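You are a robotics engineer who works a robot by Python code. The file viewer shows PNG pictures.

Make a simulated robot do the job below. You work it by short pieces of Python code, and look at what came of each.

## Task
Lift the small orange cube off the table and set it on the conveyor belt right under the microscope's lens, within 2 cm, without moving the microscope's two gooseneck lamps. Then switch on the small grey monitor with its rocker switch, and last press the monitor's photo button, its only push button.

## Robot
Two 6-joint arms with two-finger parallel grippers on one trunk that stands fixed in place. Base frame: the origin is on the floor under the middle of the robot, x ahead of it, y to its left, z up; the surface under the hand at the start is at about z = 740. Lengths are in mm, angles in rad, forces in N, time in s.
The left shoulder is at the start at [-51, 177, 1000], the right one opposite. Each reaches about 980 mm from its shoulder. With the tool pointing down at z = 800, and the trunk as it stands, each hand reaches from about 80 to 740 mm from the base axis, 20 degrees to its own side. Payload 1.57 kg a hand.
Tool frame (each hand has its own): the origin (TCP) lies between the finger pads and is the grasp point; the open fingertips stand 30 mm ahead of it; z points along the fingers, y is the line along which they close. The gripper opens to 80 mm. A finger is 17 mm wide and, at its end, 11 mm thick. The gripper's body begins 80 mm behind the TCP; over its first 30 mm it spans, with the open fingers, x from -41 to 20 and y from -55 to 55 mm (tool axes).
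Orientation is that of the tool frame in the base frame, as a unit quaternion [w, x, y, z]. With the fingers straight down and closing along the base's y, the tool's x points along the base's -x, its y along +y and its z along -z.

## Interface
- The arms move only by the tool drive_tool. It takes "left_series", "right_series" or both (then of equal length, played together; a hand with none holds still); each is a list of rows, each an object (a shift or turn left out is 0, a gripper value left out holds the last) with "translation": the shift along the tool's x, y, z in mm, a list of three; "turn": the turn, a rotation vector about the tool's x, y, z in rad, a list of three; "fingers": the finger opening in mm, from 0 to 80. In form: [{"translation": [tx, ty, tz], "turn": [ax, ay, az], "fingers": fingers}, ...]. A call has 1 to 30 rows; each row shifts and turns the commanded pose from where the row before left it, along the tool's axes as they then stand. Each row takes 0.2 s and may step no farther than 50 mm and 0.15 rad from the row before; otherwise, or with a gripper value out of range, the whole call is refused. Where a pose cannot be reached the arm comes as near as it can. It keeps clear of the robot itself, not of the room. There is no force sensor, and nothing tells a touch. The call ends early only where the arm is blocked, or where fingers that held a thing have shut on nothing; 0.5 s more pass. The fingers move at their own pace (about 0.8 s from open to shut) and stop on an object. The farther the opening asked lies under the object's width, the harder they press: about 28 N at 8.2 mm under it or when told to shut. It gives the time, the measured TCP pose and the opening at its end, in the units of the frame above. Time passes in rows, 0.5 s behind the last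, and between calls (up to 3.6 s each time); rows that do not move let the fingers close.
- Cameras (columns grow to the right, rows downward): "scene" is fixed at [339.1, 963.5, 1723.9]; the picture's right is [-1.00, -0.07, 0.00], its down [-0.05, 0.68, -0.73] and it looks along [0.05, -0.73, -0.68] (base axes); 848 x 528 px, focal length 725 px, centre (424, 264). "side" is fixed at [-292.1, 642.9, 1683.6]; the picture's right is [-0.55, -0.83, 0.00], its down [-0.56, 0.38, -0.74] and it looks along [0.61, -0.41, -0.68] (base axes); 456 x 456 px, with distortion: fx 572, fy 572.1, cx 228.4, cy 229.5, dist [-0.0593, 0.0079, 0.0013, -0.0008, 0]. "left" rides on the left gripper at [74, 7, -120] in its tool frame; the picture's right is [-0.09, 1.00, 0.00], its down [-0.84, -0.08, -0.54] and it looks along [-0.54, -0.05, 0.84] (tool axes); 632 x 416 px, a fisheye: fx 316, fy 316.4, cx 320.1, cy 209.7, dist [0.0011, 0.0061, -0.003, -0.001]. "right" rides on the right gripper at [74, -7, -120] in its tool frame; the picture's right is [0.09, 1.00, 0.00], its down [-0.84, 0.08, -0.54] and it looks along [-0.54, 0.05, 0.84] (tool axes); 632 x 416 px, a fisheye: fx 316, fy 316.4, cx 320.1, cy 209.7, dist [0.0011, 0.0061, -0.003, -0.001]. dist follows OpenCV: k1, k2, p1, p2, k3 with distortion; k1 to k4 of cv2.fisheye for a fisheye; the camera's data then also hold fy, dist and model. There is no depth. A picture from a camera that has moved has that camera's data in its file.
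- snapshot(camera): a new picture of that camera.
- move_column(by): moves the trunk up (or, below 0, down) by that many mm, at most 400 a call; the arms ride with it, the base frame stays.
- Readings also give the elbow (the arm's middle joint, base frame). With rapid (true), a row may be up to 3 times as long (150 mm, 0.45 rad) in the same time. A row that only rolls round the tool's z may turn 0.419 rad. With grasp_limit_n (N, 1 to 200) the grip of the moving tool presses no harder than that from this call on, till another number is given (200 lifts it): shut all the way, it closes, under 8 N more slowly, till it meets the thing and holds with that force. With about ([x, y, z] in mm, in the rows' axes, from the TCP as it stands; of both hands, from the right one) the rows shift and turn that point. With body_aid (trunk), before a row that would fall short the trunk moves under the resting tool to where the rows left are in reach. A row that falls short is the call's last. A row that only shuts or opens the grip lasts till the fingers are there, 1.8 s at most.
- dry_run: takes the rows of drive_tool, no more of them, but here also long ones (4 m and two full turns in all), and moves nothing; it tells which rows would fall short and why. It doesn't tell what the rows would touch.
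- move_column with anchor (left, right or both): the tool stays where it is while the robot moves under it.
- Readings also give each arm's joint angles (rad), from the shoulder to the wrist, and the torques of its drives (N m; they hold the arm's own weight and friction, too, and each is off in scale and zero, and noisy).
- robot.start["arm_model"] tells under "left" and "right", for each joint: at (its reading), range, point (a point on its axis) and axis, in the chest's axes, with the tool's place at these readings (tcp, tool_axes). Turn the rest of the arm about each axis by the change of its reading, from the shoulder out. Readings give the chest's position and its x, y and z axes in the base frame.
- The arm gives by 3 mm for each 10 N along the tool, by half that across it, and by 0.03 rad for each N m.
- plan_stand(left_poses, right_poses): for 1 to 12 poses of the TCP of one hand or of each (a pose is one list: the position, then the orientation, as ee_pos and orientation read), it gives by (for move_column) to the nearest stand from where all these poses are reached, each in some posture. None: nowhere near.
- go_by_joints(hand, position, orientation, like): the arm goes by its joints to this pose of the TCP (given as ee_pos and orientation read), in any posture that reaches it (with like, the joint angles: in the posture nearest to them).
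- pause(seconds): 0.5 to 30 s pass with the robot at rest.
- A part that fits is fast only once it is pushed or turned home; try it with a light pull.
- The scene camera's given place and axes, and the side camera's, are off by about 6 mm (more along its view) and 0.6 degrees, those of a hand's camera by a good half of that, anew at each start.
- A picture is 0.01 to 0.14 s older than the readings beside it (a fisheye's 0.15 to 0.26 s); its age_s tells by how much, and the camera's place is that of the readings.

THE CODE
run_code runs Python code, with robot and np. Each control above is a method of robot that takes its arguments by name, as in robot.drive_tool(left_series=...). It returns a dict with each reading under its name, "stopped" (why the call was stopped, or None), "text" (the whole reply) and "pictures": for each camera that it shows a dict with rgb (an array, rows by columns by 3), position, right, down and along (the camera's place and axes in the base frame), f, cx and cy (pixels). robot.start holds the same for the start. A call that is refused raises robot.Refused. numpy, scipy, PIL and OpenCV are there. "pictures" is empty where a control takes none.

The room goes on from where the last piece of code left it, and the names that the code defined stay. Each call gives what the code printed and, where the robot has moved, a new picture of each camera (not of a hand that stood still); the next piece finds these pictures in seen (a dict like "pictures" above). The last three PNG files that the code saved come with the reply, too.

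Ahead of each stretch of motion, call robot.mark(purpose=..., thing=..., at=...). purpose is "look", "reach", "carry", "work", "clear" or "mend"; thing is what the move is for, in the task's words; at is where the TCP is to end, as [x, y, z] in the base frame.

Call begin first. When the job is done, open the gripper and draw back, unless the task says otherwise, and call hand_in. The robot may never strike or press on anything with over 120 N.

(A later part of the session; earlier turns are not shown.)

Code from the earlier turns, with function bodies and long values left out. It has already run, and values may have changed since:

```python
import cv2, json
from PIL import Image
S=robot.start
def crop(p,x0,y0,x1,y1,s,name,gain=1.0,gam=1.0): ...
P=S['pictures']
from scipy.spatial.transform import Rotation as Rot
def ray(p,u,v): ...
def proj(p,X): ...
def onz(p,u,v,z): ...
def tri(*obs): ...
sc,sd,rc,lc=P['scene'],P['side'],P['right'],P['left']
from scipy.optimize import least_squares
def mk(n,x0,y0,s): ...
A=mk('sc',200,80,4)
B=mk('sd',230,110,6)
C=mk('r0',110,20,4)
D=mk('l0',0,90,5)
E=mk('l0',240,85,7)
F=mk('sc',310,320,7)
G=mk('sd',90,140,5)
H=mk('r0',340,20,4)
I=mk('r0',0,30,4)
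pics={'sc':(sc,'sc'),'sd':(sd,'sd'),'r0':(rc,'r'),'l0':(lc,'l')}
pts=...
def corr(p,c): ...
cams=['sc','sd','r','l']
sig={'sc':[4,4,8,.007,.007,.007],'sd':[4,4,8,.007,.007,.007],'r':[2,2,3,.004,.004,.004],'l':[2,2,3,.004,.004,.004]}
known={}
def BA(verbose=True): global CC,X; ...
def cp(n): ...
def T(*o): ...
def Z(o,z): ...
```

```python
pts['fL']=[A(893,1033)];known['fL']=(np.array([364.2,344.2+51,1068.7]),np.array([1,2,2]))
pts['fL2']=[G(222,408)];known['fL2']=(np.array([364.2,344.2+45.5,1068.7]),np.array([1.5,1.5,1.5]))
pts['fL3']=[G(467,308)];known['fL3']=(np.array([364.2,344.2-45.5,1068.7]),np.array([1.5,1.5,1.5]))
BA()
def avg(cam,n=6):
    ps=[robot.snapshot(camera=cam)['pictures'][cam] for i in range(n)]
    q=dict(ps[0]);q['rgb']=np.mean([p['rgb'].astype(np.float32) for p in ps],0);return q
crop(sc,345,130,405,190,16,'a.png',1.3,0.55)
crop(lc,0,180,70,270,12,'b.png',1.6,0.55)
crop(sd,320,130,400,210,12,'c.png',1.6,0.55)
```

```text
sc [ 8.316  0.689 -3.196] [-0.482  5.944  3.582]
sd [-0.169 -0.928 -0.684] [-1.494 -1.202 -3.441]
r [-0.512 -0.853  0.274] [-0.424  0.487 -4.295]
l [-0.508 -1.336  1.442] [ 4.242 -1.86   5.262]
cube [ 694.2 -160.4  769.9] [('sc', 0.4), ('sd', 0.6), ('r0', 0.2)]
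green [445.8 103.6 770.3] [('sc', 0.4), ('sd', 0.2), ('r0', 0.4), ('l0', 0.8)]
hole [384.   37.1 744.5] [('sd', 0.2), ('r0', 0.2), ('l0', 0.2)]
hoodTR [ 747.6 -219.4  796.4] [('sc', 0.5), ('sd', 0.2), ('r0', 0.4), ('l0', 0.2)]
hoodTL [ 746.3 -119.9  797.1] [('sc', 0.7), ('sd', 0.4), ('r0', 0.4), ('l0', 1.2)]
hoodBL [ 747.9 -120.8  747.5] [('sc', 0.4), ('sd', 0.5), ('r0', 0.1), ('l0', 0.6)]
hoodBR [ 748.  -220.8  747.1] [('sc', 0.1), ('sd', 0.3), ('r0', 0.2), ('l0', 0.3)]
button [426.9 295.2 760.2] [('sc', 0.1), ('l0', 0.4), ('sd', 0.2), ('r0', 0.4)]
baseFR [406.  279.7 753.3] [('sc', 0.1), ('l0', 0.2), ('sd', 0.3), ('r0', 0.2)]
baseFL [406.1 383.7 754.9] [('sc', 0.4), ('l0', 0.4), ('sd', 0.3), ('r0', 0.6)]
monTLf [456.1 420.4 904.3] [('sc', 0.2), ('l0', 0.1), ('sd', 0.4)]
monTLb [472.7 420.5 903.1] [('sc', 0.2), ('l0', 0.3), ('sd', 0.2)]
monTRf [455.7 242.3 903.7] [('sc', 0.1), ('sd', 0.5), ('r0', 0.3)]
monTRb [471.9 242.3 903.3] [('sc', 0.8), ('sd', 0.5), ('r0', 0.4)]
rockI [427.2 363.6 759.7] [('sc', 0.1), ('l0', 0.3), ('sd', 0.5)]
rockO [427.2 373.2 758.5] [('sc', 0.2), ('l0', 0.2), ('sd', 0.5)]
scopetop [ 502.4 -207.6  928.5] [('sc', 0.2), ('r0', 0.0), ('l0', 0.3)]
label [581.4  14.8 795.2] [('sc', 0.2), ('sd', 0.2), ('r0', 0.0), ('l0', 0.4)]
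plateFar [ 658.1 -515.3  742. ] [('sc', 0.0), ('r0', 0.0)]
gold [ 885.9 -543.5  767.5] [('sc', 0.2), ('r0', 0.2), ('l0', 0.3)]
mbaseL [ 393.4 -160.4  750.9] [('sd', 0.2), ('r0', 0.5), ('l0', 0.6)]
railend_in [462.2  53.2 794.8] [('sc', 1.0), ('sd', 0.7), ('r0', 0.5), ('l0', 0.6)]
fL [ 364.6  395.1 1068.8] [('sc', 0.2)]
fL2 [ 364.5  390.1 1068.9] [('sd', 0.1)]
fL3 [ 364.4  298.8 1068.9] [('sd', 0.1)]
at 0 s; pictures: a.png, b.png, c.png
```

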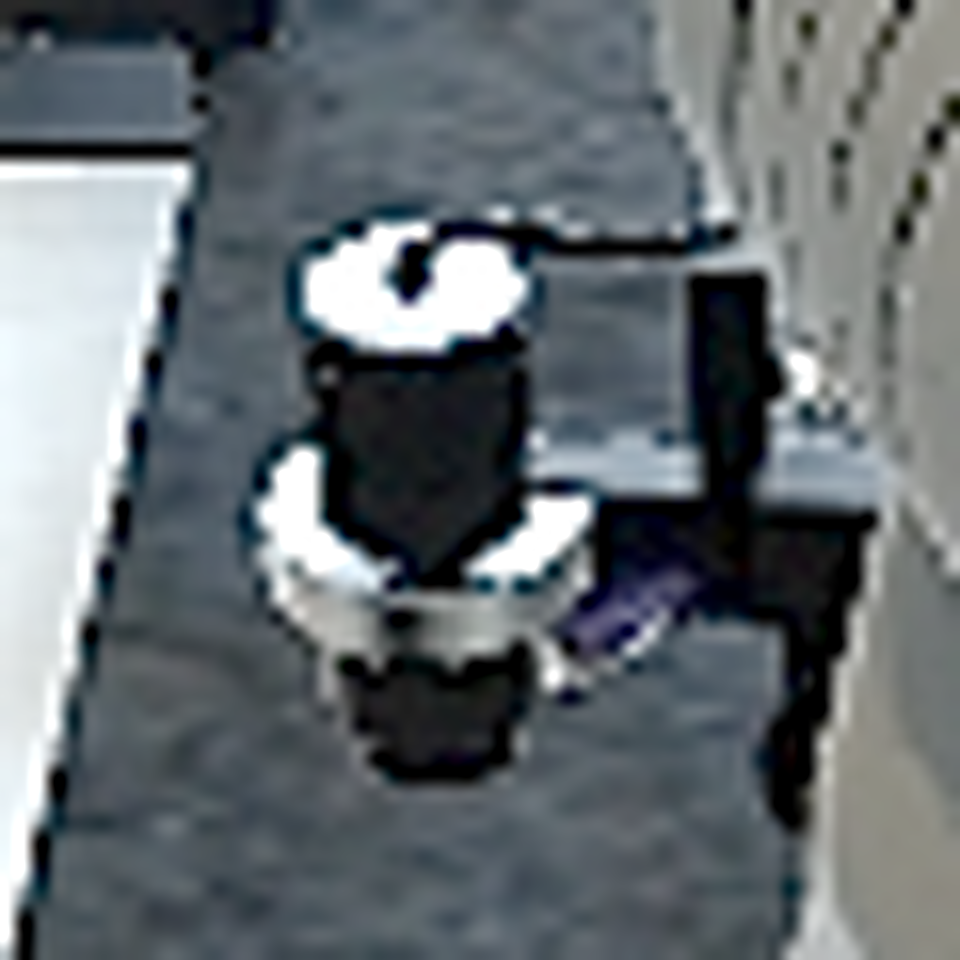

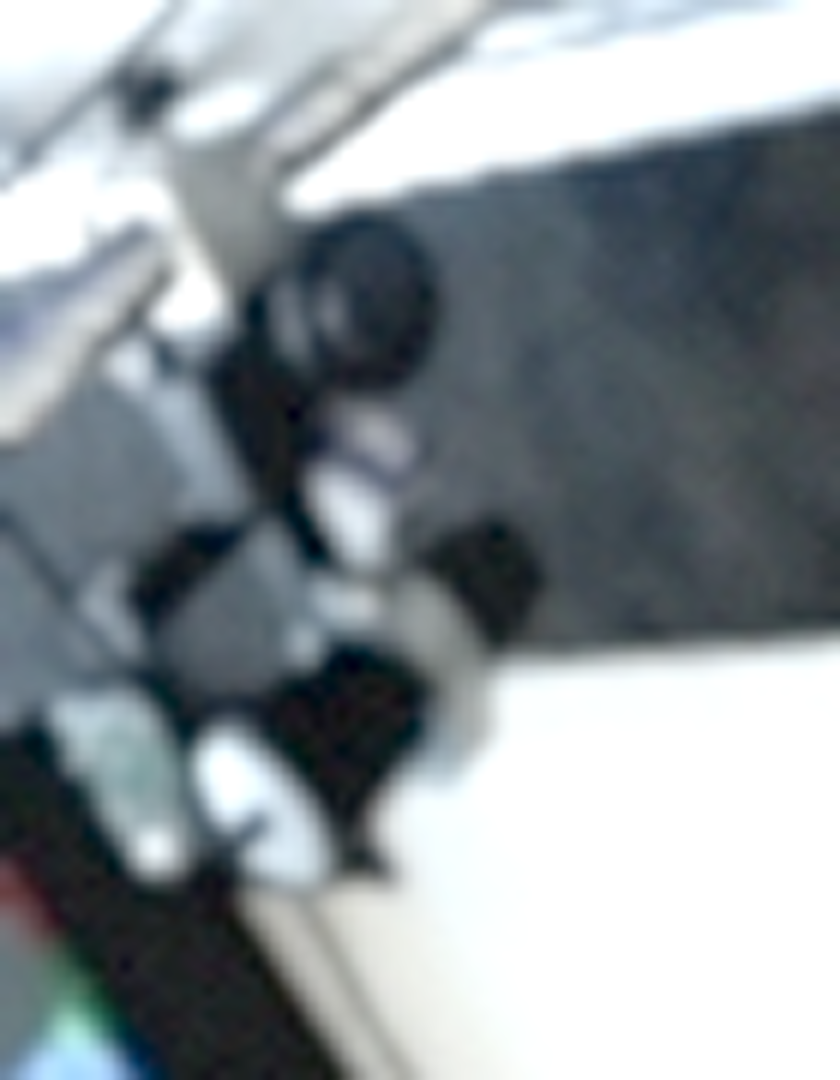

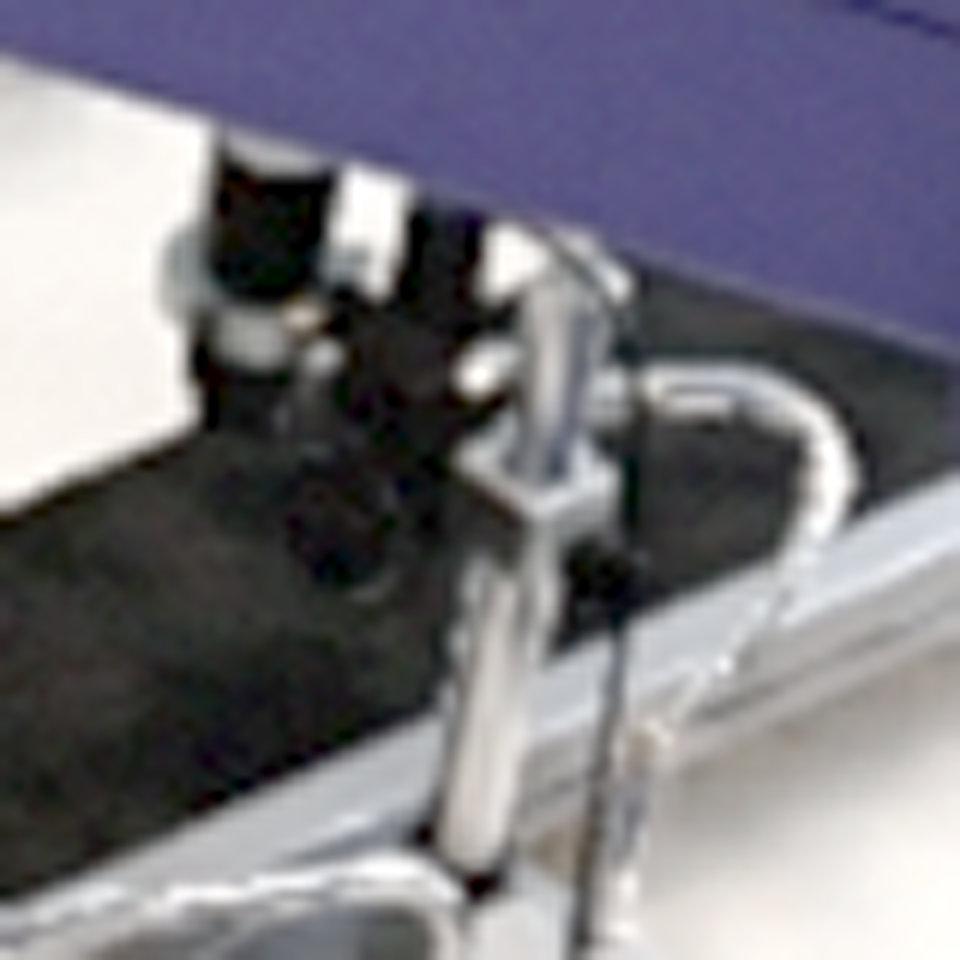

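```python
def overlay(p,x0,y0,x1,y1,s,name,curves,gain=1.3,gam=0.6):
    im=p['rgb'][y0:y1,x0:x1].astype(np.float32)/255
    im=(np.clip((im*gain),0,1)**gam*255).astype(np.uint8)
    im=cv2.resize(im,None,fx=s,fy=s,interpolation=cv2.INTER_CUBIC)
    for c,col in curves:
        uv=(proj(p,c)-[x0,y0]+.5)*s-.5
        if len(uv)==1: cv2.circle(im,tuple(int(a) for a in uv[0]),4,col,1)
        else: cv2.polylines(im,[uv.astype(np.int32)],False,col,1,cv2.LINE_AA)
    Image.fromarray(im).save(name)
def circ(x,y,z,r):
    t=np.linspace(0,2*np.pi,40);return np.stack([x+r*np.cos(t),y+r*np.sin(t),z+0*t],1)
lx,ly=502.4,-207.6
cur=[(circ(lx,ly,928.5,15),(255,0,0)),(circ(lx,ly,893,22),(0,255,0)),(circ(lx,ly,883,22),(0,255,0)),(circ(lx,ly,856,10),(255,255,0)),(circ(lx,ly,796,20),(255,0,255))]
overlay(cp('sc'),345,130,405,215,12,'a.png',cur)
overlay(cp('l0'),0,180,80,270,12,'b.png',cur)
overlay(cp('sd'),320,130,400,210,12,'c.png',cur)
J=mk('sc',345,130,16);K_=mk('l0',0,180,12);L=mk('sd',320,130,12)
print('lampL head',T(A(712,578),B(425,490),C(918,470),D(413,585)))
print('lampL front',T(A(683,577),C(910,515),D(422,620)))
print('lampR head',T(J(640,620),K_(355,480),C(268,465)))
print('focus knob',T(K_(375,300),L(340,520),C(510,365)))
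print('pole block',T(L(540,465),C(398,297)))
print('pole top',T(L(570,265),C(310,343)))
print('neck L',T(B(510,583),C(955,265),D(375,435)))
print('neck R',T(L(830,460),C(135,290)))
for z in (790,795,800):
  print(z,'belt far edge',Z(A(520,715),z),Z(A(620,270),z),Z(C(700,632),z),Z(C(100,595),z),Z(B(400,435),z),Z(D(500,703),z))
  print('   near edge',Z(C(700,358),z),Z(C(50,347),z),Z(B(400,648),z),Z(A(740,740),z))
```

```text
lampL head (array([477.3, -68.4, 852.6]), [0.6, 0.8, 0.1, 1.3])
lampL front (array([490.7, -69.5, 853.7]), [2.2, 0.5, 2.4])
lampR head (array([ 490.2, -268.1,  841.6]), [6.9, 4.3, 3.0])
focus knob (array([ 446.5, -181.4,  877.6]), [0.8, 1.0, 1.3])
pole block (array([ 424. , -207.4,  895.1]), [2.5, 2.5])
pole top (array([ 426.4, -211.6,  938.6]), [0.1, 0.1])
neck L (array([421.1, -64.2, 846. ]), [0.5, 3.3, 3.1])
neck R (array([ 432.5, -309.5,  849.4]), [0.6, 0.6])
790 belt far edge [568.5 -35.4 790. ] [ 569.2 -409.6  790. ] [ 568.3 -133.6  790. ] [ 568.7 -379.3  790. ] [ 569.5 -135.3  790. ] [ 568.  -125.4  790. ]
   near edge [ 466.5 -138.4  790. ] [ 466.  -385.1  790. ] [462.6 -50.2 790. ] [462.4 -24.5 790. ]
795 belt far edge [567.2 -30.1 795. ] [ 567.9 -402.2  795. ] [ 565.7 -133.2  795. ] [ 566.1 -375.8  795. ] [ 564.7 -130.9  795. ] [ 564.8 -119.8  795. ]
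   near edge [ 465.2 -137.9  795. ] [ 464.6 -381.6  795. ] [458.4 -46.3 795. ] [461.7 -19.2 795. ]
800 belt far edge [565.9 -24.7 800. ] [ 566.6 -394.9  800. ] [ 563.1 -132.8  800. ] [ 563.5 -372.4  800. ] [ 559.9 -126.6  800. ] [ 561.5 -114.2  800. ]
   near edge [ 463.8 -137.5  800. ] [ 463.3 -378.2  800. ] [454.2 -42.4 800. ] [461.  -13.9 800. ]
at 0 s; pictures: a.png, b.png, c.png
```

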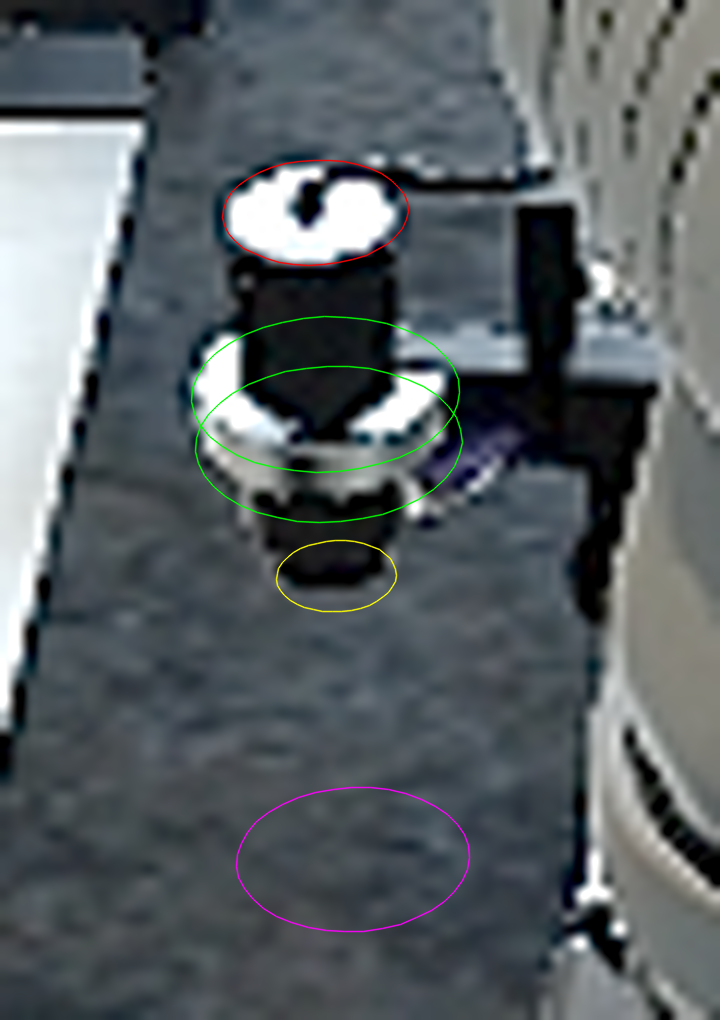

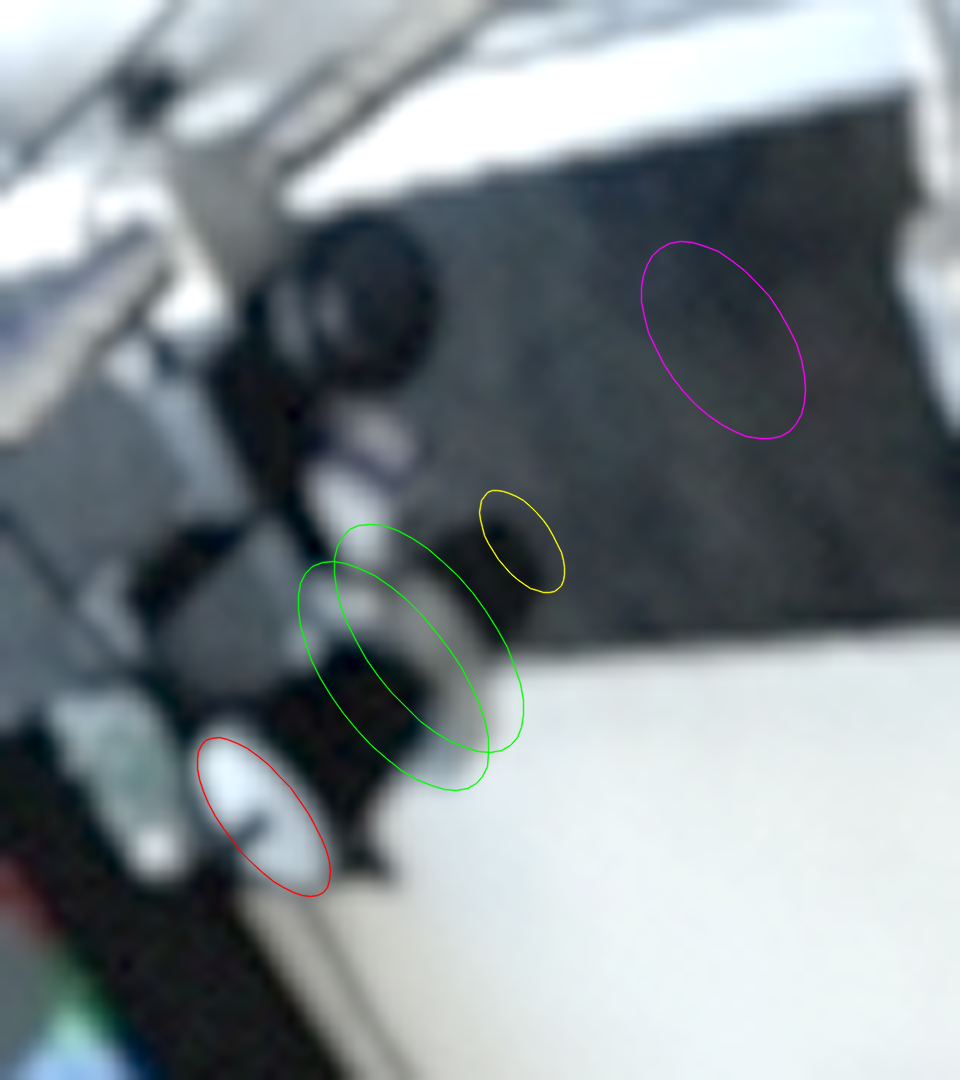

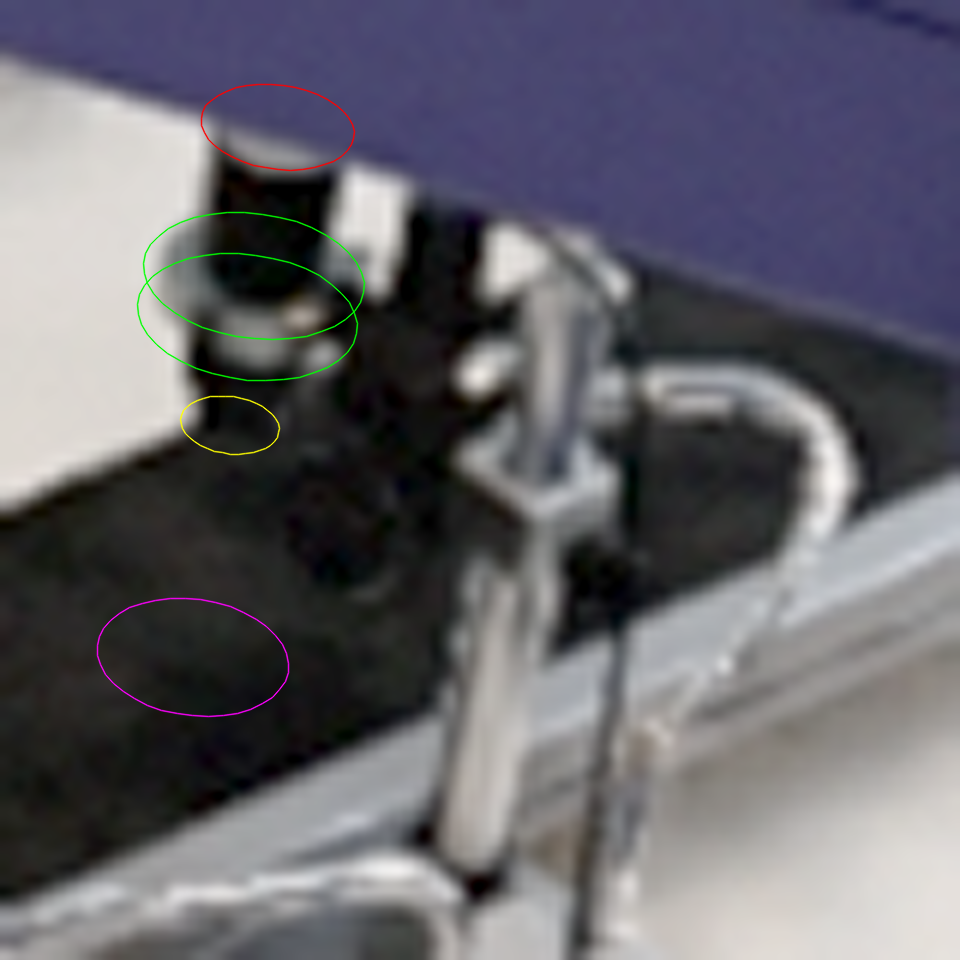

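```python
def cubeedges(c,s,yaw):
    R=Rot.from_euler('z',yaw,degrees=True).as_matrix();h=s/2
    sq=lambda z:np.array([[h,h,z],[-h,h,z],[-h,-h,z],[h,-h,z],[h,h,z]])@R.T+c
    out=[sq(h),sq(-h)]+[np.array([sq(h)[i],sq(-h)[i]]) for i in range(4)]
    return [(o,(0,255,255)) for o in out]
cur=cubeedges(np.array([694.2,-160.4,756.5]),25,0)
overlay(cp('sc'),265,212,295,242,24,'a.png',cur,1,0.8)
overlay(cp('r0'),254,218,284,248,24,'b.png',cur,1,0.8)
overlay(cp('sd'),260,150,290,180,24,'c.png',cur,1.2,0.8)
def lean(phi,th):
    # hand comes from azimuth phi, tilted th from vertical, camera on the upper side
    phi,th=np.radians([phi,th]);h=np.array([np.cos(phi),np.sin(phi),0]);up=np.array([0,0,1.])
    z=-np.sin(th)*h-np.cos(th)*up;x=-np.cos(th)*h+np.sin(th)*up
    return np.stack([x,np.cross(z,x),z],1)
def quat(R): q=Rot.from_matrix(R).as_quat();return [float(q[3]),float(q[0]),float(q[1]),float(q[2])]
def mat(q): return Rot.from_quat([q[1],q[2],q[3],q[0]]).as_matrix()
def pose(c,R,d=20): return [float(a) for a in (np.array(c)-d*R[:,2])]+quat(R)
for th in (40,45,50):
    ps=[pose([694,-160,757],lean(90,th)),pose([694,-160,840],lean(90,th)),pose([502.5,-207.5,805],lean(45,th))]
    print(th,'R',robot.plan_stand(right_poses=ps)['text'])
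    print(th,'L',robot.plan_stand(left_poses=ps)['text'])
    ps=[pose([694,-160,757],lean(-90,th)),pose([502.5,-207.5,805],lean(-10,th))]
    print(th,'R-',robot.plan_stand(right_poses=ps)['text'])
```

```text
40 R by: None
40 L by: None
40 R- by: None
45 R by: None
45 L by: None
45 R- by: None
50 R by: None
50 L by: None
50 R- by: None
at 0 s; pictures: scene, side, a.png, b.png, c.png
```

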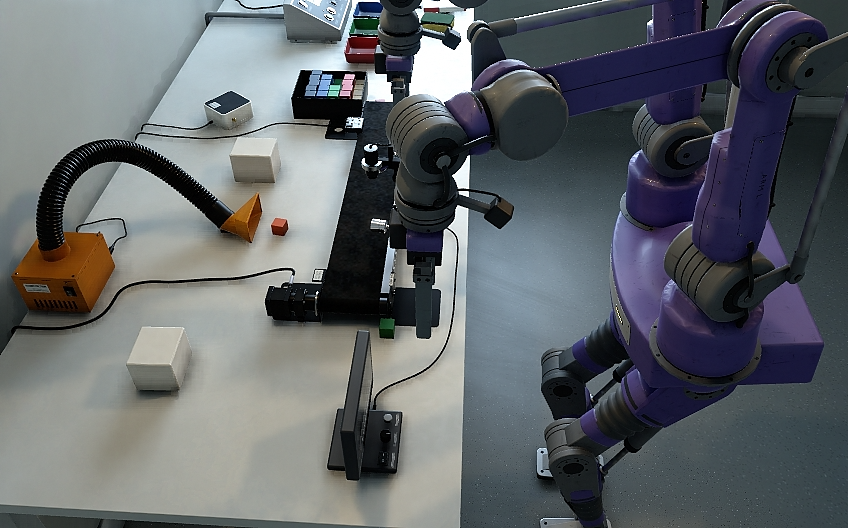

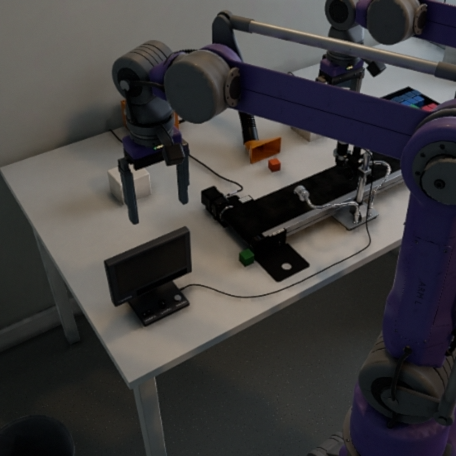

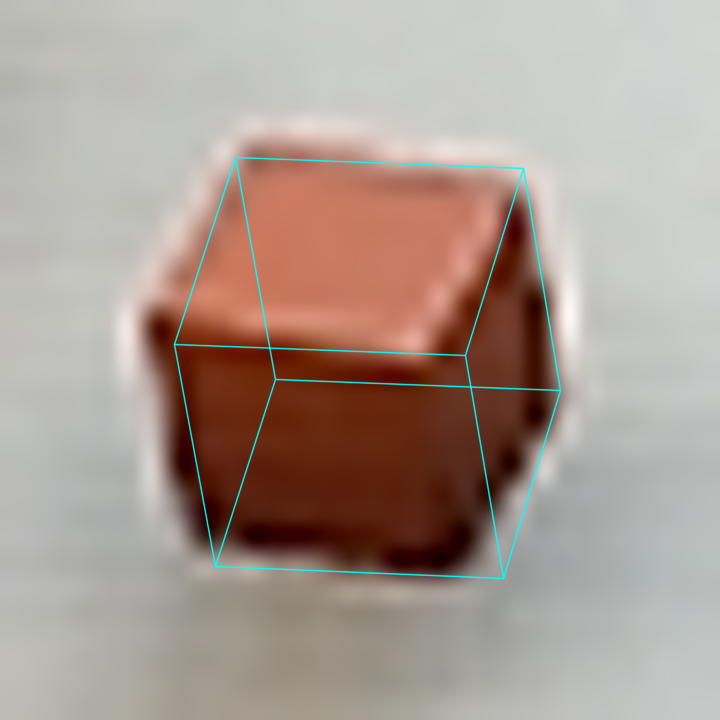

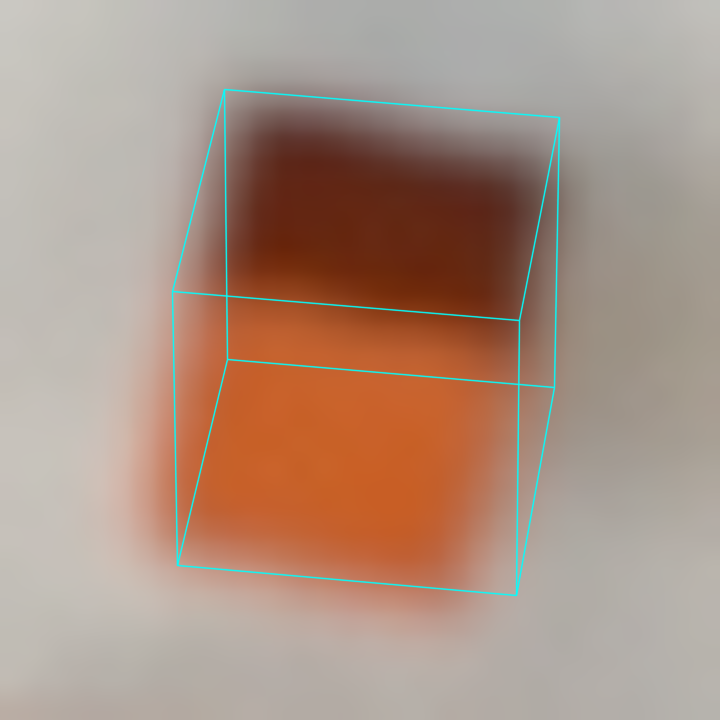

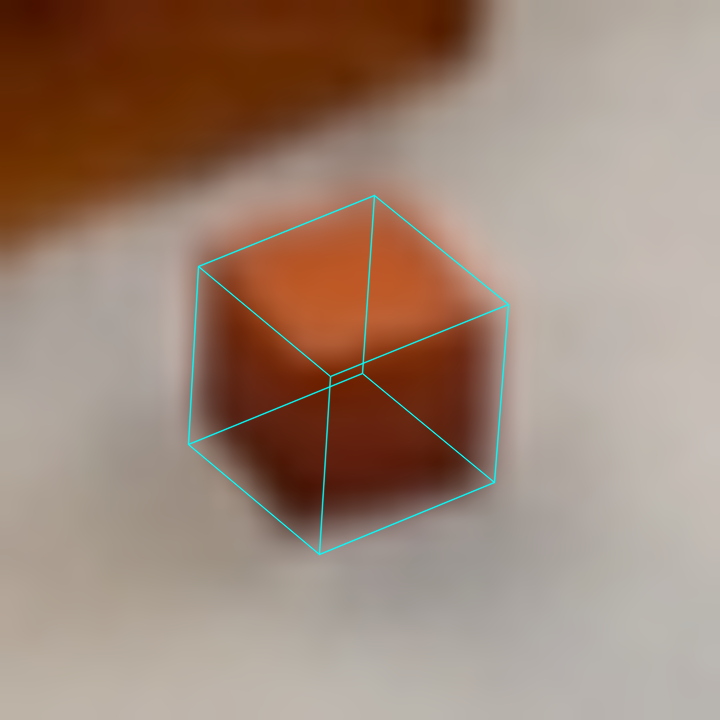

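```python
import time
cubeC=np.array([695.5,-161,757.5]);goal=np.array([502.5,-207.5,804])
def ps(side,poses): return robot.plan_stand(**{side+'_poses':poses})['text'].replace('by: ','')
t=time.time()
for side in ('right','left'):
  for th in (0,25,35,45):
    print(side,'pick',th,[(phi,ps(side,[pose(cubeC,lean(phi,th))])) for phi in (-97,83,173)])
  for th in (35,45):
    print(side,'place',th,[(phi,ps(side,[pose(goal,lean(phi,th))])) for phi in (-30,0,30,45,60,75,90)])
  print(time.time()-t)
```

```text
right pick 0 [(-97, 'None'), (83, 'None'), (173, 'None')]
right pick 25 [(-97, 'None'), (83, 'None'), (173, '0.0')]
right pick 35 [(-97, 'None'), (83, 'None'), (173, '0.0')]
right pick 45 [(-97, 'None'), (83, 'None'), (173, '0.0')]
right place 35 [(-30, '0.0'), (0, 'None'), (30, '0.0'), (45, '0.0'), (60, '0.0'), (75, '0.0'), (90, '0.0')]
right place 45 [(-30, 'None'), (0, 'None'), (30, 'None'), (45, '-100.0'), (60, '0.0'), (75, '0.0'), (90, '0.0')]
2.7525951862335205
left pick 0 [(-97, 'None'), (83, 'None'), (173, 'None')]
left pick 25 [(-97, 'None'), (83, 'None'), (173, 'None')]
left pick 35 [(-97, 'None'), (83, 'None'), (173, 'None')]
left pick 45 [(-97, 'None'), (83, 'None'), (173, '0.0')]
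left place 35 [(-30, 'None'), (0, 'None'), (30, 'None'), (45, 'None'), (60, 'None'), (75, 'None'), (90, 'None')]
left place 45 [(-30, 'None'), (0, 'None'), (30, 'None'), (45, 'None'), (60, '0.0'), (75, '0.0'), (90, '0.0')]
5.466486692428589
at 0 s; pictures: scene, side
```

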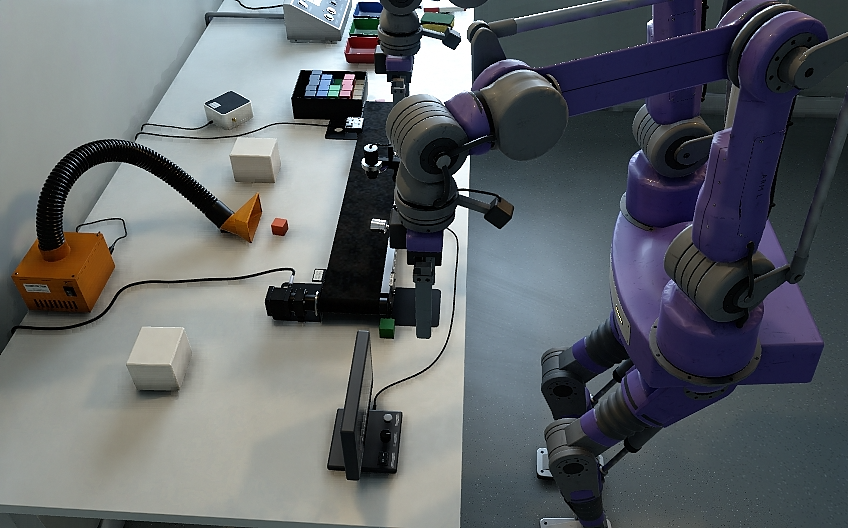

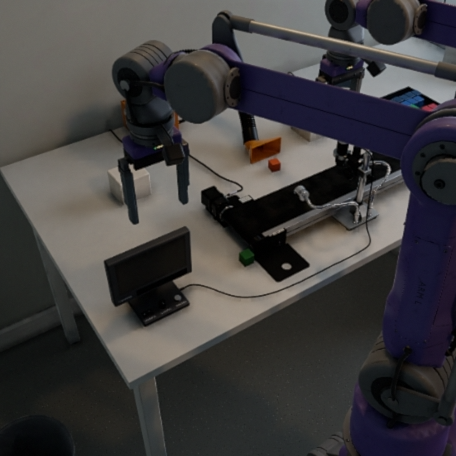

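```python
from scipy.spatial.transform import Slerp
st=dict(S)
def cur_pose(side): return np.array(st[side+'_ee_pos'],float),mat(st[side+'_orientation'])
def rows_from(p0,R0,poses,fing=None):
    rows=[]
    for i,(p,R) in enumerate(poses):
        r={'translation':[float(a) for a in R0.T@(p-p0)],'turn':[float(a) for a in Rot.from_matrix(R0.T@R).as_rotvec()]}
        if fing is not None and fing[i] is not None: r['fingers']=float(fing[i])
        rows.append(r);p0,R0=p,R
    return rows
def dry(side,poses): 
    return robot.dry_run(**{side+'_series':rows_from(*cur_pose(side),poses)})['text']
def tp(c,R,d=20): return (np.array(c,float)-d*R[:,2],R)
def ik(side,p,R):
    Cc=np.array(st['chest position']);Ca=np.array(st['chest axes'])
    w=Ca@(p-220*R[:,2]-Cc)-[30,176.6 if side=='left' else -176.6,0]
    yaw=np.arctan2(w[1],w[0]);r=np.hypot(w[0],w[1])-100;z=w[2];d=np.hypot(r,z)
    if d>660: return dict(d=d)
    a=np.arctan2(r,z);q2=a-np.arccos((343.2**2+d*d-316.8**2)/(2*343.2*d));q4=a+np.arccos((316.8**2+d*d-343.2**2)/(2*316.8*d))
    f=np.array([np.cos(yaw),np.sin(yaw),0]);zt=Ca@R[:,2];l=np.cross([0,0,1],f)
    q6=np.arccos(f@zt);q5=np.arctan2(zt@l,-zt[2]);ax=np.cross(f,zt);ax/=np.linalg.norm(ax);yt=Ca@R[:,1]
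    q7=np.arctan2(np.cross(ax,yt)@zt,ax@yt)
    sh=np.array([30,176.6 if side=='left' else -176.6,0]);el=sh+343.2*(np.sin(q2)*f+[0,0,np.cos(q2)])
    return dict(d=round(d),q=np.array([yaw,q2,q4,q5,q6,q7]),el=Cc+Ca.T@el,w0=Cc+Ca.T@(sh+w-100*f),w=p-220*R[:,2])
print(ik('right',*cur_pose('right')))
M=mk('sc',265,212,24);N=mk('r0',254,218,24)
cs=[Z(M(*a),770) for a in [(243,138),(522,180),(425,362),(140,312)]];print(cs)
for i in range(4):
    d=cs[(i+1)%4]-cs[i];print(np.linalg.norm(d),(np.degrees(np.arctan2(d[1],d[0]))+45)%90-45)
cs=[Z(N(*a),z) for a,z in [((235,105),745),((550,165),745),((195,280),770),((505,340),770),((150,545),770),((465,605),770)]]
for i,j in [(0,1),(2,3),(4,5),(2,4),(3,5)]:
    d=cs[j]-cs[i];print(np.linalg.norm(d),(np.degrees(np.arctan2(d[1],d[0]))+45)%90-45)
for phi in (-97,-100,-104):
    g=tp(cubeC,lean(phi,40));pre=tp(cubeC+[0,0,70],lean(phi,40))
    print(phi,ik('right',*g),dry('right',[pre,g]))
for phi in (40,50,60):
    g=tp(goal,lean(phi,40));print(phi,ik('right',*g),dry('right',[g]))
```

```text
{'d': 498, 'q': array([ 0.186,  0.083,  1.518, -0.023,  1.437,  0.187]), 'el': array([  24.054, -171.941, 1335.496]), 'w0': array([ 334.376, -113.503, 1309.862]), 'w': array([ 431.7 ,  -95.04, 1296.5 ])}
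[array([ 706.3, -174.3,  770. ]), array([ 681.2, -170.1,  770. ]), array([ 684.6, -145.7,  770. ]), array([ 710.2, -150.7,  770. ])]
25.448968544913477 -9.499334980340308
24.635746386095146 -7.9327583141720055
26.083711392361348 -11.051457026665432
23.92007525071779 -9.383565172386795
23.69071548096427 -7.2750049578892515
22.500888871331266 -7.661951154972229
23.406195760951817 -7.610819477566594
24.66414401514888 -8.392925187392457
24.6483265152018 -6.288851455427384
-97 {'d': 642, 'q': array([-0.186,  1.285,  1.751,  0.723,  1.51 ,  1.435]), 'el': array([ 283.628, -238.047, 1052.52 ]), 'w0': array([ 579.4  , -295.64 ,  954.673]), 'w': array([ 676.699, -314.119,  941.351])} every row is in reach
-100 {'d': 634, 'q': array([-0.186,  1.24 ,  1.802,  0.727,  1.477,  1.474]), 'el': array([ 281.029, -237.305, 1067.744]), 'w0': array([ 571.419, -294.408,  954.672]), 'w': array([ 668.711, -312.925,  941.351])} every row is in reach
-104 {'d': 623, 'q': array([-0.186,  1.189,  1.859,  0.73 ,  1.432,  1.528]), 'el': array([ 277.396, -236.077, 1084.516]), 'w0': array([ 560.878, -292.205,  954.673]), 'w': array([ 658.179, -310.687,  941.351])} every row is in reach
40 {'d': 575, 'q': array([ 0.103,  0.944,  1.969, -0.423,  2.009, -0.659]), 'el': array([ 251.081, -148.638, 1162.495]), 'w0': array([ 522.191, -118.618, 1001.344]), 'w': array([ 620.677, -108.338,  987.851])} every row is in reach
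50 {'d': 559, 'q': array([ 0.135,  0.897,  2.022, -0.502,  1.949, -0.798]), 'el': array([ 242.335, -141.122, 1176.415]), 'w0': array([ 503.55 , -102.772, 1001.293]), 'w': array([601.662, -89.323, 987.851])} every row is in reach
60 {'d': 539, 'q': array([ 0.164,  0.848,  2.079, -0.57 ,  1.878, -0.932]), 'el': array([ 232.264, -135.283, 1190.967]), 'w0': array([ 481.943,  -90.189, 1001.235]), 'w': array([579.635, -73.899, 987.851])} every row is in reach
at 0 s; pictures: scene, side
```

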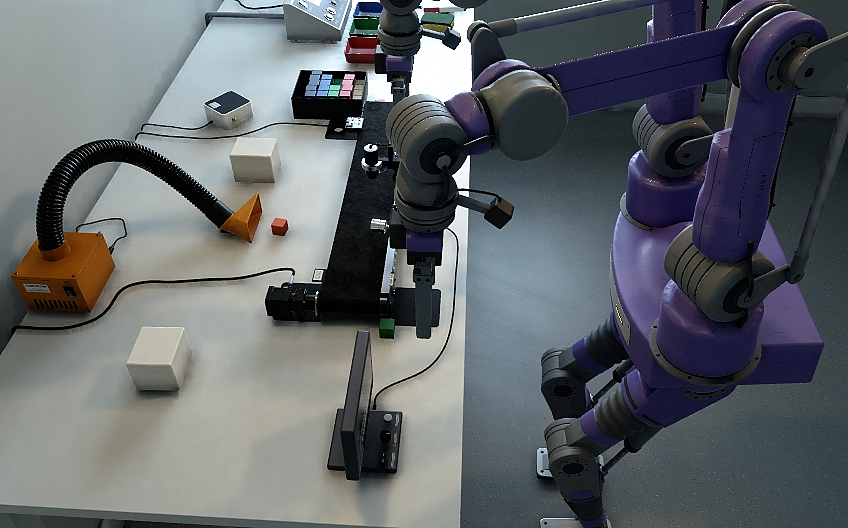

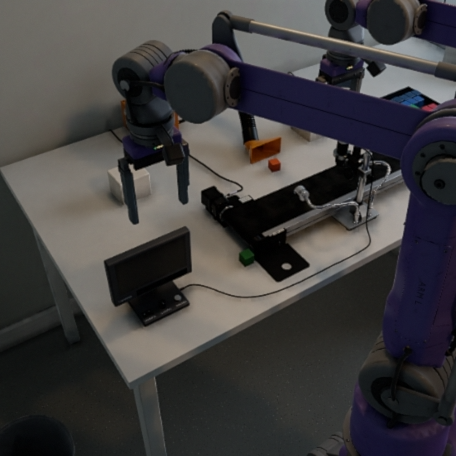

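```python
print('disc',T(('sc',528,124),('sd',194,89)),ik('left',*cur_pose('left')))
print('cam box',T(('sc',499,212),G(420,72)))
print('box',T(A(120,300),D(370,1050)),T(A(283,305),D(415,965)),Z(A(300,410),743),Z(A(142,405),743))
print('hose',T(A(110,540),B(125,175),C(625,1060)),T(('sc',190,185),B(90,20)))
print('lampR',T(K_(355,520),C(258,480),L(490,370)), T(J(570,670),C(290,515)))
def cyl(a,b,r,n=12):
    a,b=np.array(a,float),np.array(b,float);d=b-a;Ln=np.linalg.norm(d);d/=Ln
    u=np.cross(d,[.3,.5,.8]);u/=np.linalg.norm(u);v=np.cross(d,u)
    return np.array([a+d*s+rr*(np.cos(t)*u+np.sin(t)*v) for s in np.linspace(0,Ln,int(Ln/5)+2) for t in np.linspace(0,2*np.pi,n,endpoint=False) for rr in (r,)]+[a,b])
def boxp(x0,x1,y0,y1,z0,z1,s=6):
    g=np.stack(np.meshgrid(*[np.linspace(a,b,int((b-a)/s)+2) for a,b in((x0,x1),(y0,y1),(z0,z1))]),-1).reshape(-1,3)
    m=(g==[x0,y0,z0]).any(1)|(g==[x1,y1,z1]).any(1);return g[m]
OB={'scope':np.vstack([cyl([lx,ly,861],[lx,ly,870],10),cyl([lx,ly,870],[lx,ly,929],15,20),cyl([lx,ly,884],[lx,ly,896],21,24),cyl([lx,ly,940],[426,-210,948],2),boxp(426,485,-220,-195,875,930),cyl([425,-208,750],[425,-208,942],10),cyl([446,-240,878],[446,-178,878],16)]),
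'lampL':np.vstack([cyl([463,-68,853],[492,-69,853],12),cyl([463,-68,853],[421,-64,846],4),cyl([421,-64,846],[405,-180,810],4)]),
'lampR':np.vstack([cyl([468,-270,852],[492,-245,842],13),cyl([468,-270,852],[432,-310,850],4),cyl([432,-310,850],[405,-230,810],4)]),
'belt':boxp(445,570,-330,60,790,791),
'hood':np.vstack([boxp(747,790,-221,-119,745,798),cyl([800,-170,780],[900,-170,870],22)]),
'wbox':boxp(715,805,-390,-310,745,812)}
def sdbox(q,lo,hi):
    lo,hi=np.array(lo,float),np.array(hi,float);d=np.abs(q-(lo+hi)/2)-(hi-lo)/2
    return np.linalg.norm(np.maximum(d,0),axis=1)+np.minimum(d.max(1),0)
def sdseg(P_,a,b,r):
    t=np.clip((P_-a)@(b-a)/((b-a)@(b-a)),0,1);return np.linalg.norm(P_-a-t[:,None]*(b-a),axis=1)-r
def clear(side,p,R,gap,obs=None):
    out={};k=ik(side,p,R);sg=1 if side=='left' else -1
    Rc=np.array([[-.09*sg,1,0],[-.84,-.08*sg,-.54],[-.54,-.05*sg,.84]])
    for n,O in (obs or OB).items():
        q=(O-p)@R;qa=q.copy();qa[:,1]=abs(qa[:,1]);g=gap/2
        ds={'tip':sdbox(qa,[-8.5,g,0],[8.5,g+11,30]),'fing':sdbox(qa,[-12,g,-80],[12,g+16,0]),'body':sdbox(q,[-41,-55,-125],[20,55,-80]),
            'wrist':sdseg(q,np.array([0,0,-150.]),np.array([0,0,-220.]),48),
            'cam':sdbox((q-[74,7*sg,-120])@Rc.T,[-16,-16,-30],[16,16,2])}
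        if 'q' in k: ds['hous']=sdseg(O,k['w'],k['w0'],62);ds['fore']=sdseg(O,k['w0'],k['el'],38)
        m=min(ds,key=lambda a:ds[a].min());out[n]=(round(float(ds[m].min())),m)
    return out
for th in (36,40,44):
    print(th,'pick',clear('right',*tp(cubeC,lean(-98.5,th)),45))
    for phi in (45,50,55):
        g=tp(goal,lean(phi,th));print(th,phi,ik('right',*g)['q'][4].round(2),clear('right',*g,40))
```

```text
disc (array([ 263.3,  327.6, 1330.5]), [3.2, 3.2]) {'d': 480, 'q': array([ 0.43 , -0.034,  1.481, -0.057,  1.447,  0.433]), 'el': array([ -13.922,  171.174, 1341.706]), 'w0': array([ 274.165,  302.565, 1331.077]), 'w': array([ 364.2,  344.2, 1318.7])}
cam box (array([ 285.3,  350.4, 1230.8]), [0.9, 0.9])
box (array([ 904.9, -536.5,  684.6]), [14.6, 14.6]) (array([ 757.2, -358.9,  768.2]), [20.7, 20.7]) [ 742.9 -329.4  743. ] [ 832.8 -328.5  743. ]
hose (array([ 802.4, -161.4,  782. ]), [2.1, 3.7, 2.2]) (array([ 873.5, -187.5,  827.8]), [6.2, 6.2])
lampR (array([ 498.6, -275.3,  844.3]), [2.9, 2.2, 2.6]) (array([ 501.3, -262.2,  837.9]), [9.2, 9.2])
36 pick {'scope': (36, 'hous'), 'lampL': (178, 'fore'), 'lampR': (80, 'hous'), 'belt': (62, 'body'), 'hood': (14, 'fing'), 'wbox': (42, 'body')}
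36 45 1.92 {'scope': (19, 'cam'), 'lampL': (44, 'body'), 'lampR': (37, 'tip'), 'belt': (1, 'tip'), 'hood': (154, 'body'), 'wbox': (175, 'body')}
36 50 1.89 {'scope': (19, 'cam'), 'lampL': (35, 'body'), 'lampR': (38, 'tip'), 'belt': (0, 'tip'), 'hood': (156, 'body'), 'wbox': (184, 'body')}
36 55 1.86 {'scope': (19, 'cam'), 'lampL': (28, 'body'), 'lampR': (40, 'tip'), 'belt': (0, 'tip'), 'hood': (160, 'body'), 'wbox': (192, 'body')}
40 pick {'scope': (40, 'fore'), 'lampL': (173, 'fore'), 'lampR': (74, 'hous'), 'belt': (59, 'body'), 'hood': (14, 'fing'), 'wbox': (33, 'body')}
40 45 1.98 {'scope': (23, 'fing'), 'lampL': (43, 'body'), 'lampR': (37, 'tip'), 'belt': (1, 'tip'), 'hood': (147, 'body'), 'wbox': (174, 'body')}
40 50 1.95 {'scope': (23, 'fing'), 'lampL': (35, 'body'), 'lampR': (38, 'tip'), 'belt': (0, 'tip'), 'hood': (151, 'body'), 'wbox': (183, 'body')}
40 55 1.91 {'scope': (23, 'fing'), 'lampL': (27, 'body'), 'lampR': (39, 'tip'), 'belt': (1, 'tip'), 'hood': (155, 'body'), 'wbox': (191, 'body')}
44 pick {'scope': (41, 'fore'), 'lampL': (168, 'fore'), 'lampR': (68, 'hous'), 'belt': (57, 'body'), 'hood': (14, 'fing'), 'wbox': (23, 'body')}
44 45 2.04 {'scope': (26, 'fing'), 'lampL': (43, 'body'), 'lampR': (36, 'tip'), 'belt': (0, 'tip'), 'hood': (140, 'body'), 'wbox': (173, 'body')}
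44 50 2.0 {'scope': (26, 'fing'), 'lampL': (35, 'body'), 'lampR': (38, 'tip'), 'belt': (1, 'tip'), 'hood': (144, 'body'), 'wbox': (182, 'body')}
44 55 1.97 {'scope': (26, 'fing'), 'lampL': (27, 'body'), 'lampR': (39, 'tip'), 'belt': (0, 'tip'), 'hood': (149, 'body'), 'wbox': (190, 'body')}
at 0 s; pictures: none, as the robot has not moved
```

```python
TH=39
def ease(t): return 0.5*(t*t*(3-2*t))+0.5*t
def bez(Ps,t):
    Ps=[np.array(a,float) for a in Ps]
    while len(Ps)>1: Ps=[a*(1-t)+b*t for a,b in zip(Ps[:-1],Ps[1:])]
    return Ps[0]
def slerp(R0,R1,t): return R0@Rot.from_rotvec(t*Rot.from_matrix(R0.T@R1).as_rotvec()).as_matrix()
def check(side,poses,gap,obs=None):
    rows=rows_from(*cur_pose(side),poses)
    print('rows',len(rows),'max step',max(np.linalg.norm(r['translation']) for r in rows).round(1),max(np.linalg.norm(r['turn']) for r in rows).round(3))
    for i,(p,R) in enumerate(poses):
        c=clear(side,p,R,gap[i] if hasattr(gap,'__len__') else gap,obs);k=ik(side,p,R)
        print(i,p.round(),k['d'],k.get('q',np.zeros(6))[3:].round(2),sorted([(v,n) for n,v in c.items()])[:3])
    print(robot.dry_run(**{side+'_series':rows})['text'])
def go(side,poses,fing=None,**kw):
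    r=robot.drive_tool(**{side+'_series':rows_from(*cur_pose(side),poses,fing)},**kw)
    st.update(r);print(r['text']);p,R=cur_pose(side)
    print('stopped',r['stopped'],'err',(p-poses[-1][0]).round(1),Rot.from_matrix(poses[-1][1].T@R).as_rotvec())
    return r
Rg=lean(-98.5,TH)
pg,_=tp(cubeC+[0,0,3],Rg,22)
pre=pg-35*Rg[:,2]+[0,0,30]
p0,R0=cur_pose('right');n=16
path=[(bez([p0,pre+[-45,5,130],pre],ease(i/n)),slerp(R0,Rg,ease(i/n))) for i in range(1,n+1)]
fg=[None]*3+[46]*(n-3)
check('right',path,[80]*6+[46]*(n-6))
```

```text
rows 16 max step 31.0 0.141
0 [ 447. -102. 1068.] 506 [0.01 1.45 0.21] [((105, 'tip'), 'scope'), ((174, 'tip'), 'lampL'), ((206, 'tip'), 'lampR')]
1 [ 466. -110. 1058.] 518 [0.04 1.47 0.25] [((92, 'tip'), 'scope'), ((164, 'tip'), 'lampL'), ((190, 'tip'), 'lampR')]
2 [ 488. -120. 1045.] 531 [0.09 1.49 0.29] [((77, 'tip'), 'scope'), ((153, 'tip'), 'lampL'), ((173, 'tip'), 'lampR')]
3 [ 511. -130. 1030.] 547 [0.13 1.51 0.35] [((60, 'tip'), 'scope'), ((144, 'tip'), 'lampL'), ((154, 'tip'), 'lampR')]
4 [ 535. -141. 1014.] 563 [0.19 1.53 0.43] [((45, 'tip'), 'scope'), ((138, 'tip'), 'lampR'), ((139, 'tip'), 'lampL')]
5 [ 559. -151.  997.] 579 [0.24 1.56 0.51] [((37, 'tip'), 'scope'), ((124, 'tip'), 'lampR'), ((141, 'tip'), 'lampL')]
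6 [ 582. -160.  979.] 594 [0.3  1.57 0.6 ] [((49, 'tip'), 'scope'), ((127, 'tip'), 'lampR'), ((139, 'tip'), 'lampL')]
7 [ 603. -169.  960.] 607 [0.36 1.59 0.71] [((59, 'tip'), 'scope'), ((124, 'tip'), 'lampR'), ((134, 'tip'), 'belt')]
8 [ 622. -176.  941.] 619 [0.42 1.59 0.81] [((69, 'fing'), 'scope'), ((117, 'tip'), 'belt'), ((125, 'tip'), 'lampR')]
9 [ 639. -182.  922.] 628 [0.47 1.59 0.92] [((82, 'fing'), 'scope'), ((104, 'tip'), 'belt'), ((125, 'tip'), 'hood')]
10 [ 653. -187.  904.] 634 [0.53 1.59 1.02] [((91, 'fing'), 'scope'), ((95, 'tip'), 'belt'), ((100, 'tip'), 'hood')]
11 [ 665. -191.  887.] 638 [0.58 1.58 1.13] [((79, 'tip'), 'hood'), ((89, 'tip'), 'belt'), ((98, 'body'), 'scope')]
12 [ 674. -193.  871.] 640 [0.62 1.56 1.22] [((59, 'tip'), 'hood'), ((86, 'tip'), 'belt'), ((102, 'body'), 'scope')]
13 [ 681. -195.  857.] 640 [0.66 1.54 1.31] [((43, 'tip'), 'hood'), ((86, 'tip'), 'belt'), ((93, 'body'), 'wbox')]
14 [ 687. -196.  844.] 639 [0.69 1.53 1.38] [((31, 'tip'), 'hood'), ((77, 'body'), 'wbox'), ((88, 'hous'), 'scope')]
15 [ 690. -196.  835.] 638 [0.71 1.51 1.43] [((23, 'tip'), 'hood'), ((64, 'body'), 'wbox'), ((81, 'hous'), 'scope')]
every row is in reach
at 0 s; pictures: scene, side
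```

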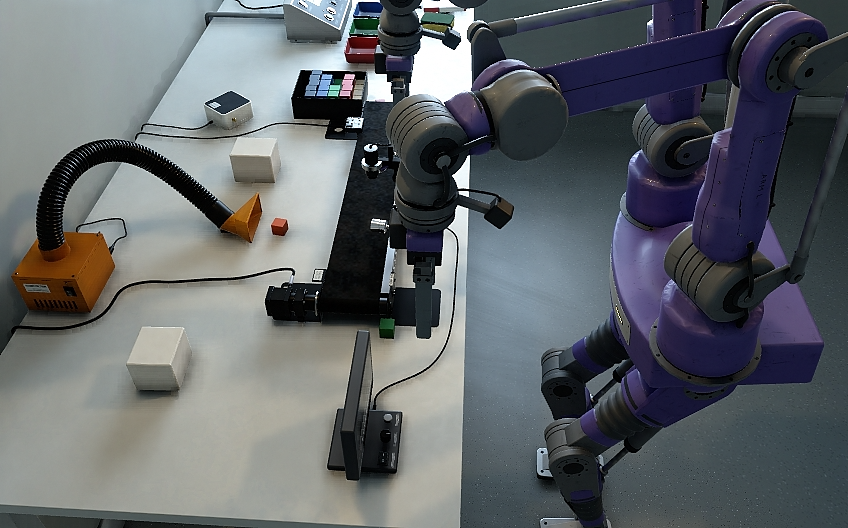

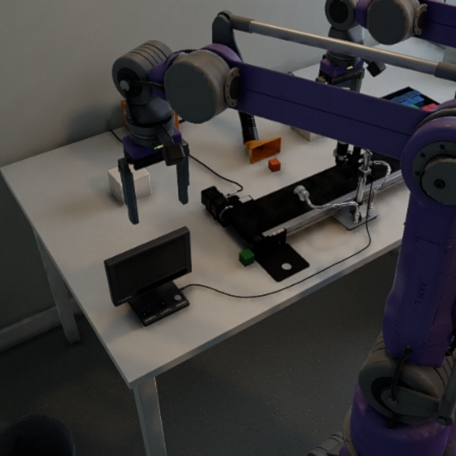

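```python
path=[(bez([p0,pre+[-45,15,150],pre],ease(i/n)),slerp(R0,Rg,ease(i/n))) for i in range(1,n+1)]
print(max(ik('right',*a)['d'] for a in path))
robot.mark(purpose='reach',thing='small orange cube',at=[float(a) for a in pg])
r=go('right',path,[46]*n)
```

```text
640
t: 3.6
left_ee_pos: [364.3, 344.1, 1098.8]
left_orientation: [0.0, 0.0, 1.0, 0.0]
left_finger_gap: 80.0
left_joint angles: [0.428, -0.03, 0.0, 1.478, 0.058, 1.447, -0.431]
left_joint torques: [0.12, -13.61, 0.01, -7.64, -0.03, 0.23, 0.05]
left_elbow: [-12.5, 172.4, 1341.7]
right_ee_pos: [688.4, -196.3, 835.5]
right_orientation: [-0.219, 0.714, 0.616, 0.25]
right_finger_gap: 45.6
right_joint angles: [0.216, 1.166, 0.0, 1.669, 0.707, 1.517, 1.433]
right_joint torques: [1.53, -28.31, 0.14, -14.36, 0.7, 0.07, 0.05]
right_elbow: [271.8, -244.0, 1089.7]
right joints allow a turn about the tool's z of: [1.571, -4.363]
trunk travel left (down, up): [-282.0, 46.0]
chest position: [-79.7, -0.7, 1004.5]
chest axes: [[0.9907, 0.0, -0.1358], [0.0, 1.0, 0.0001], [0.1358, -0.0001, 0.9907]]
stopped None err [-1.8  0.2  0.7] [ 0.006 -0.003  0.001]
at 4 s; pictures: scene, right, side
```

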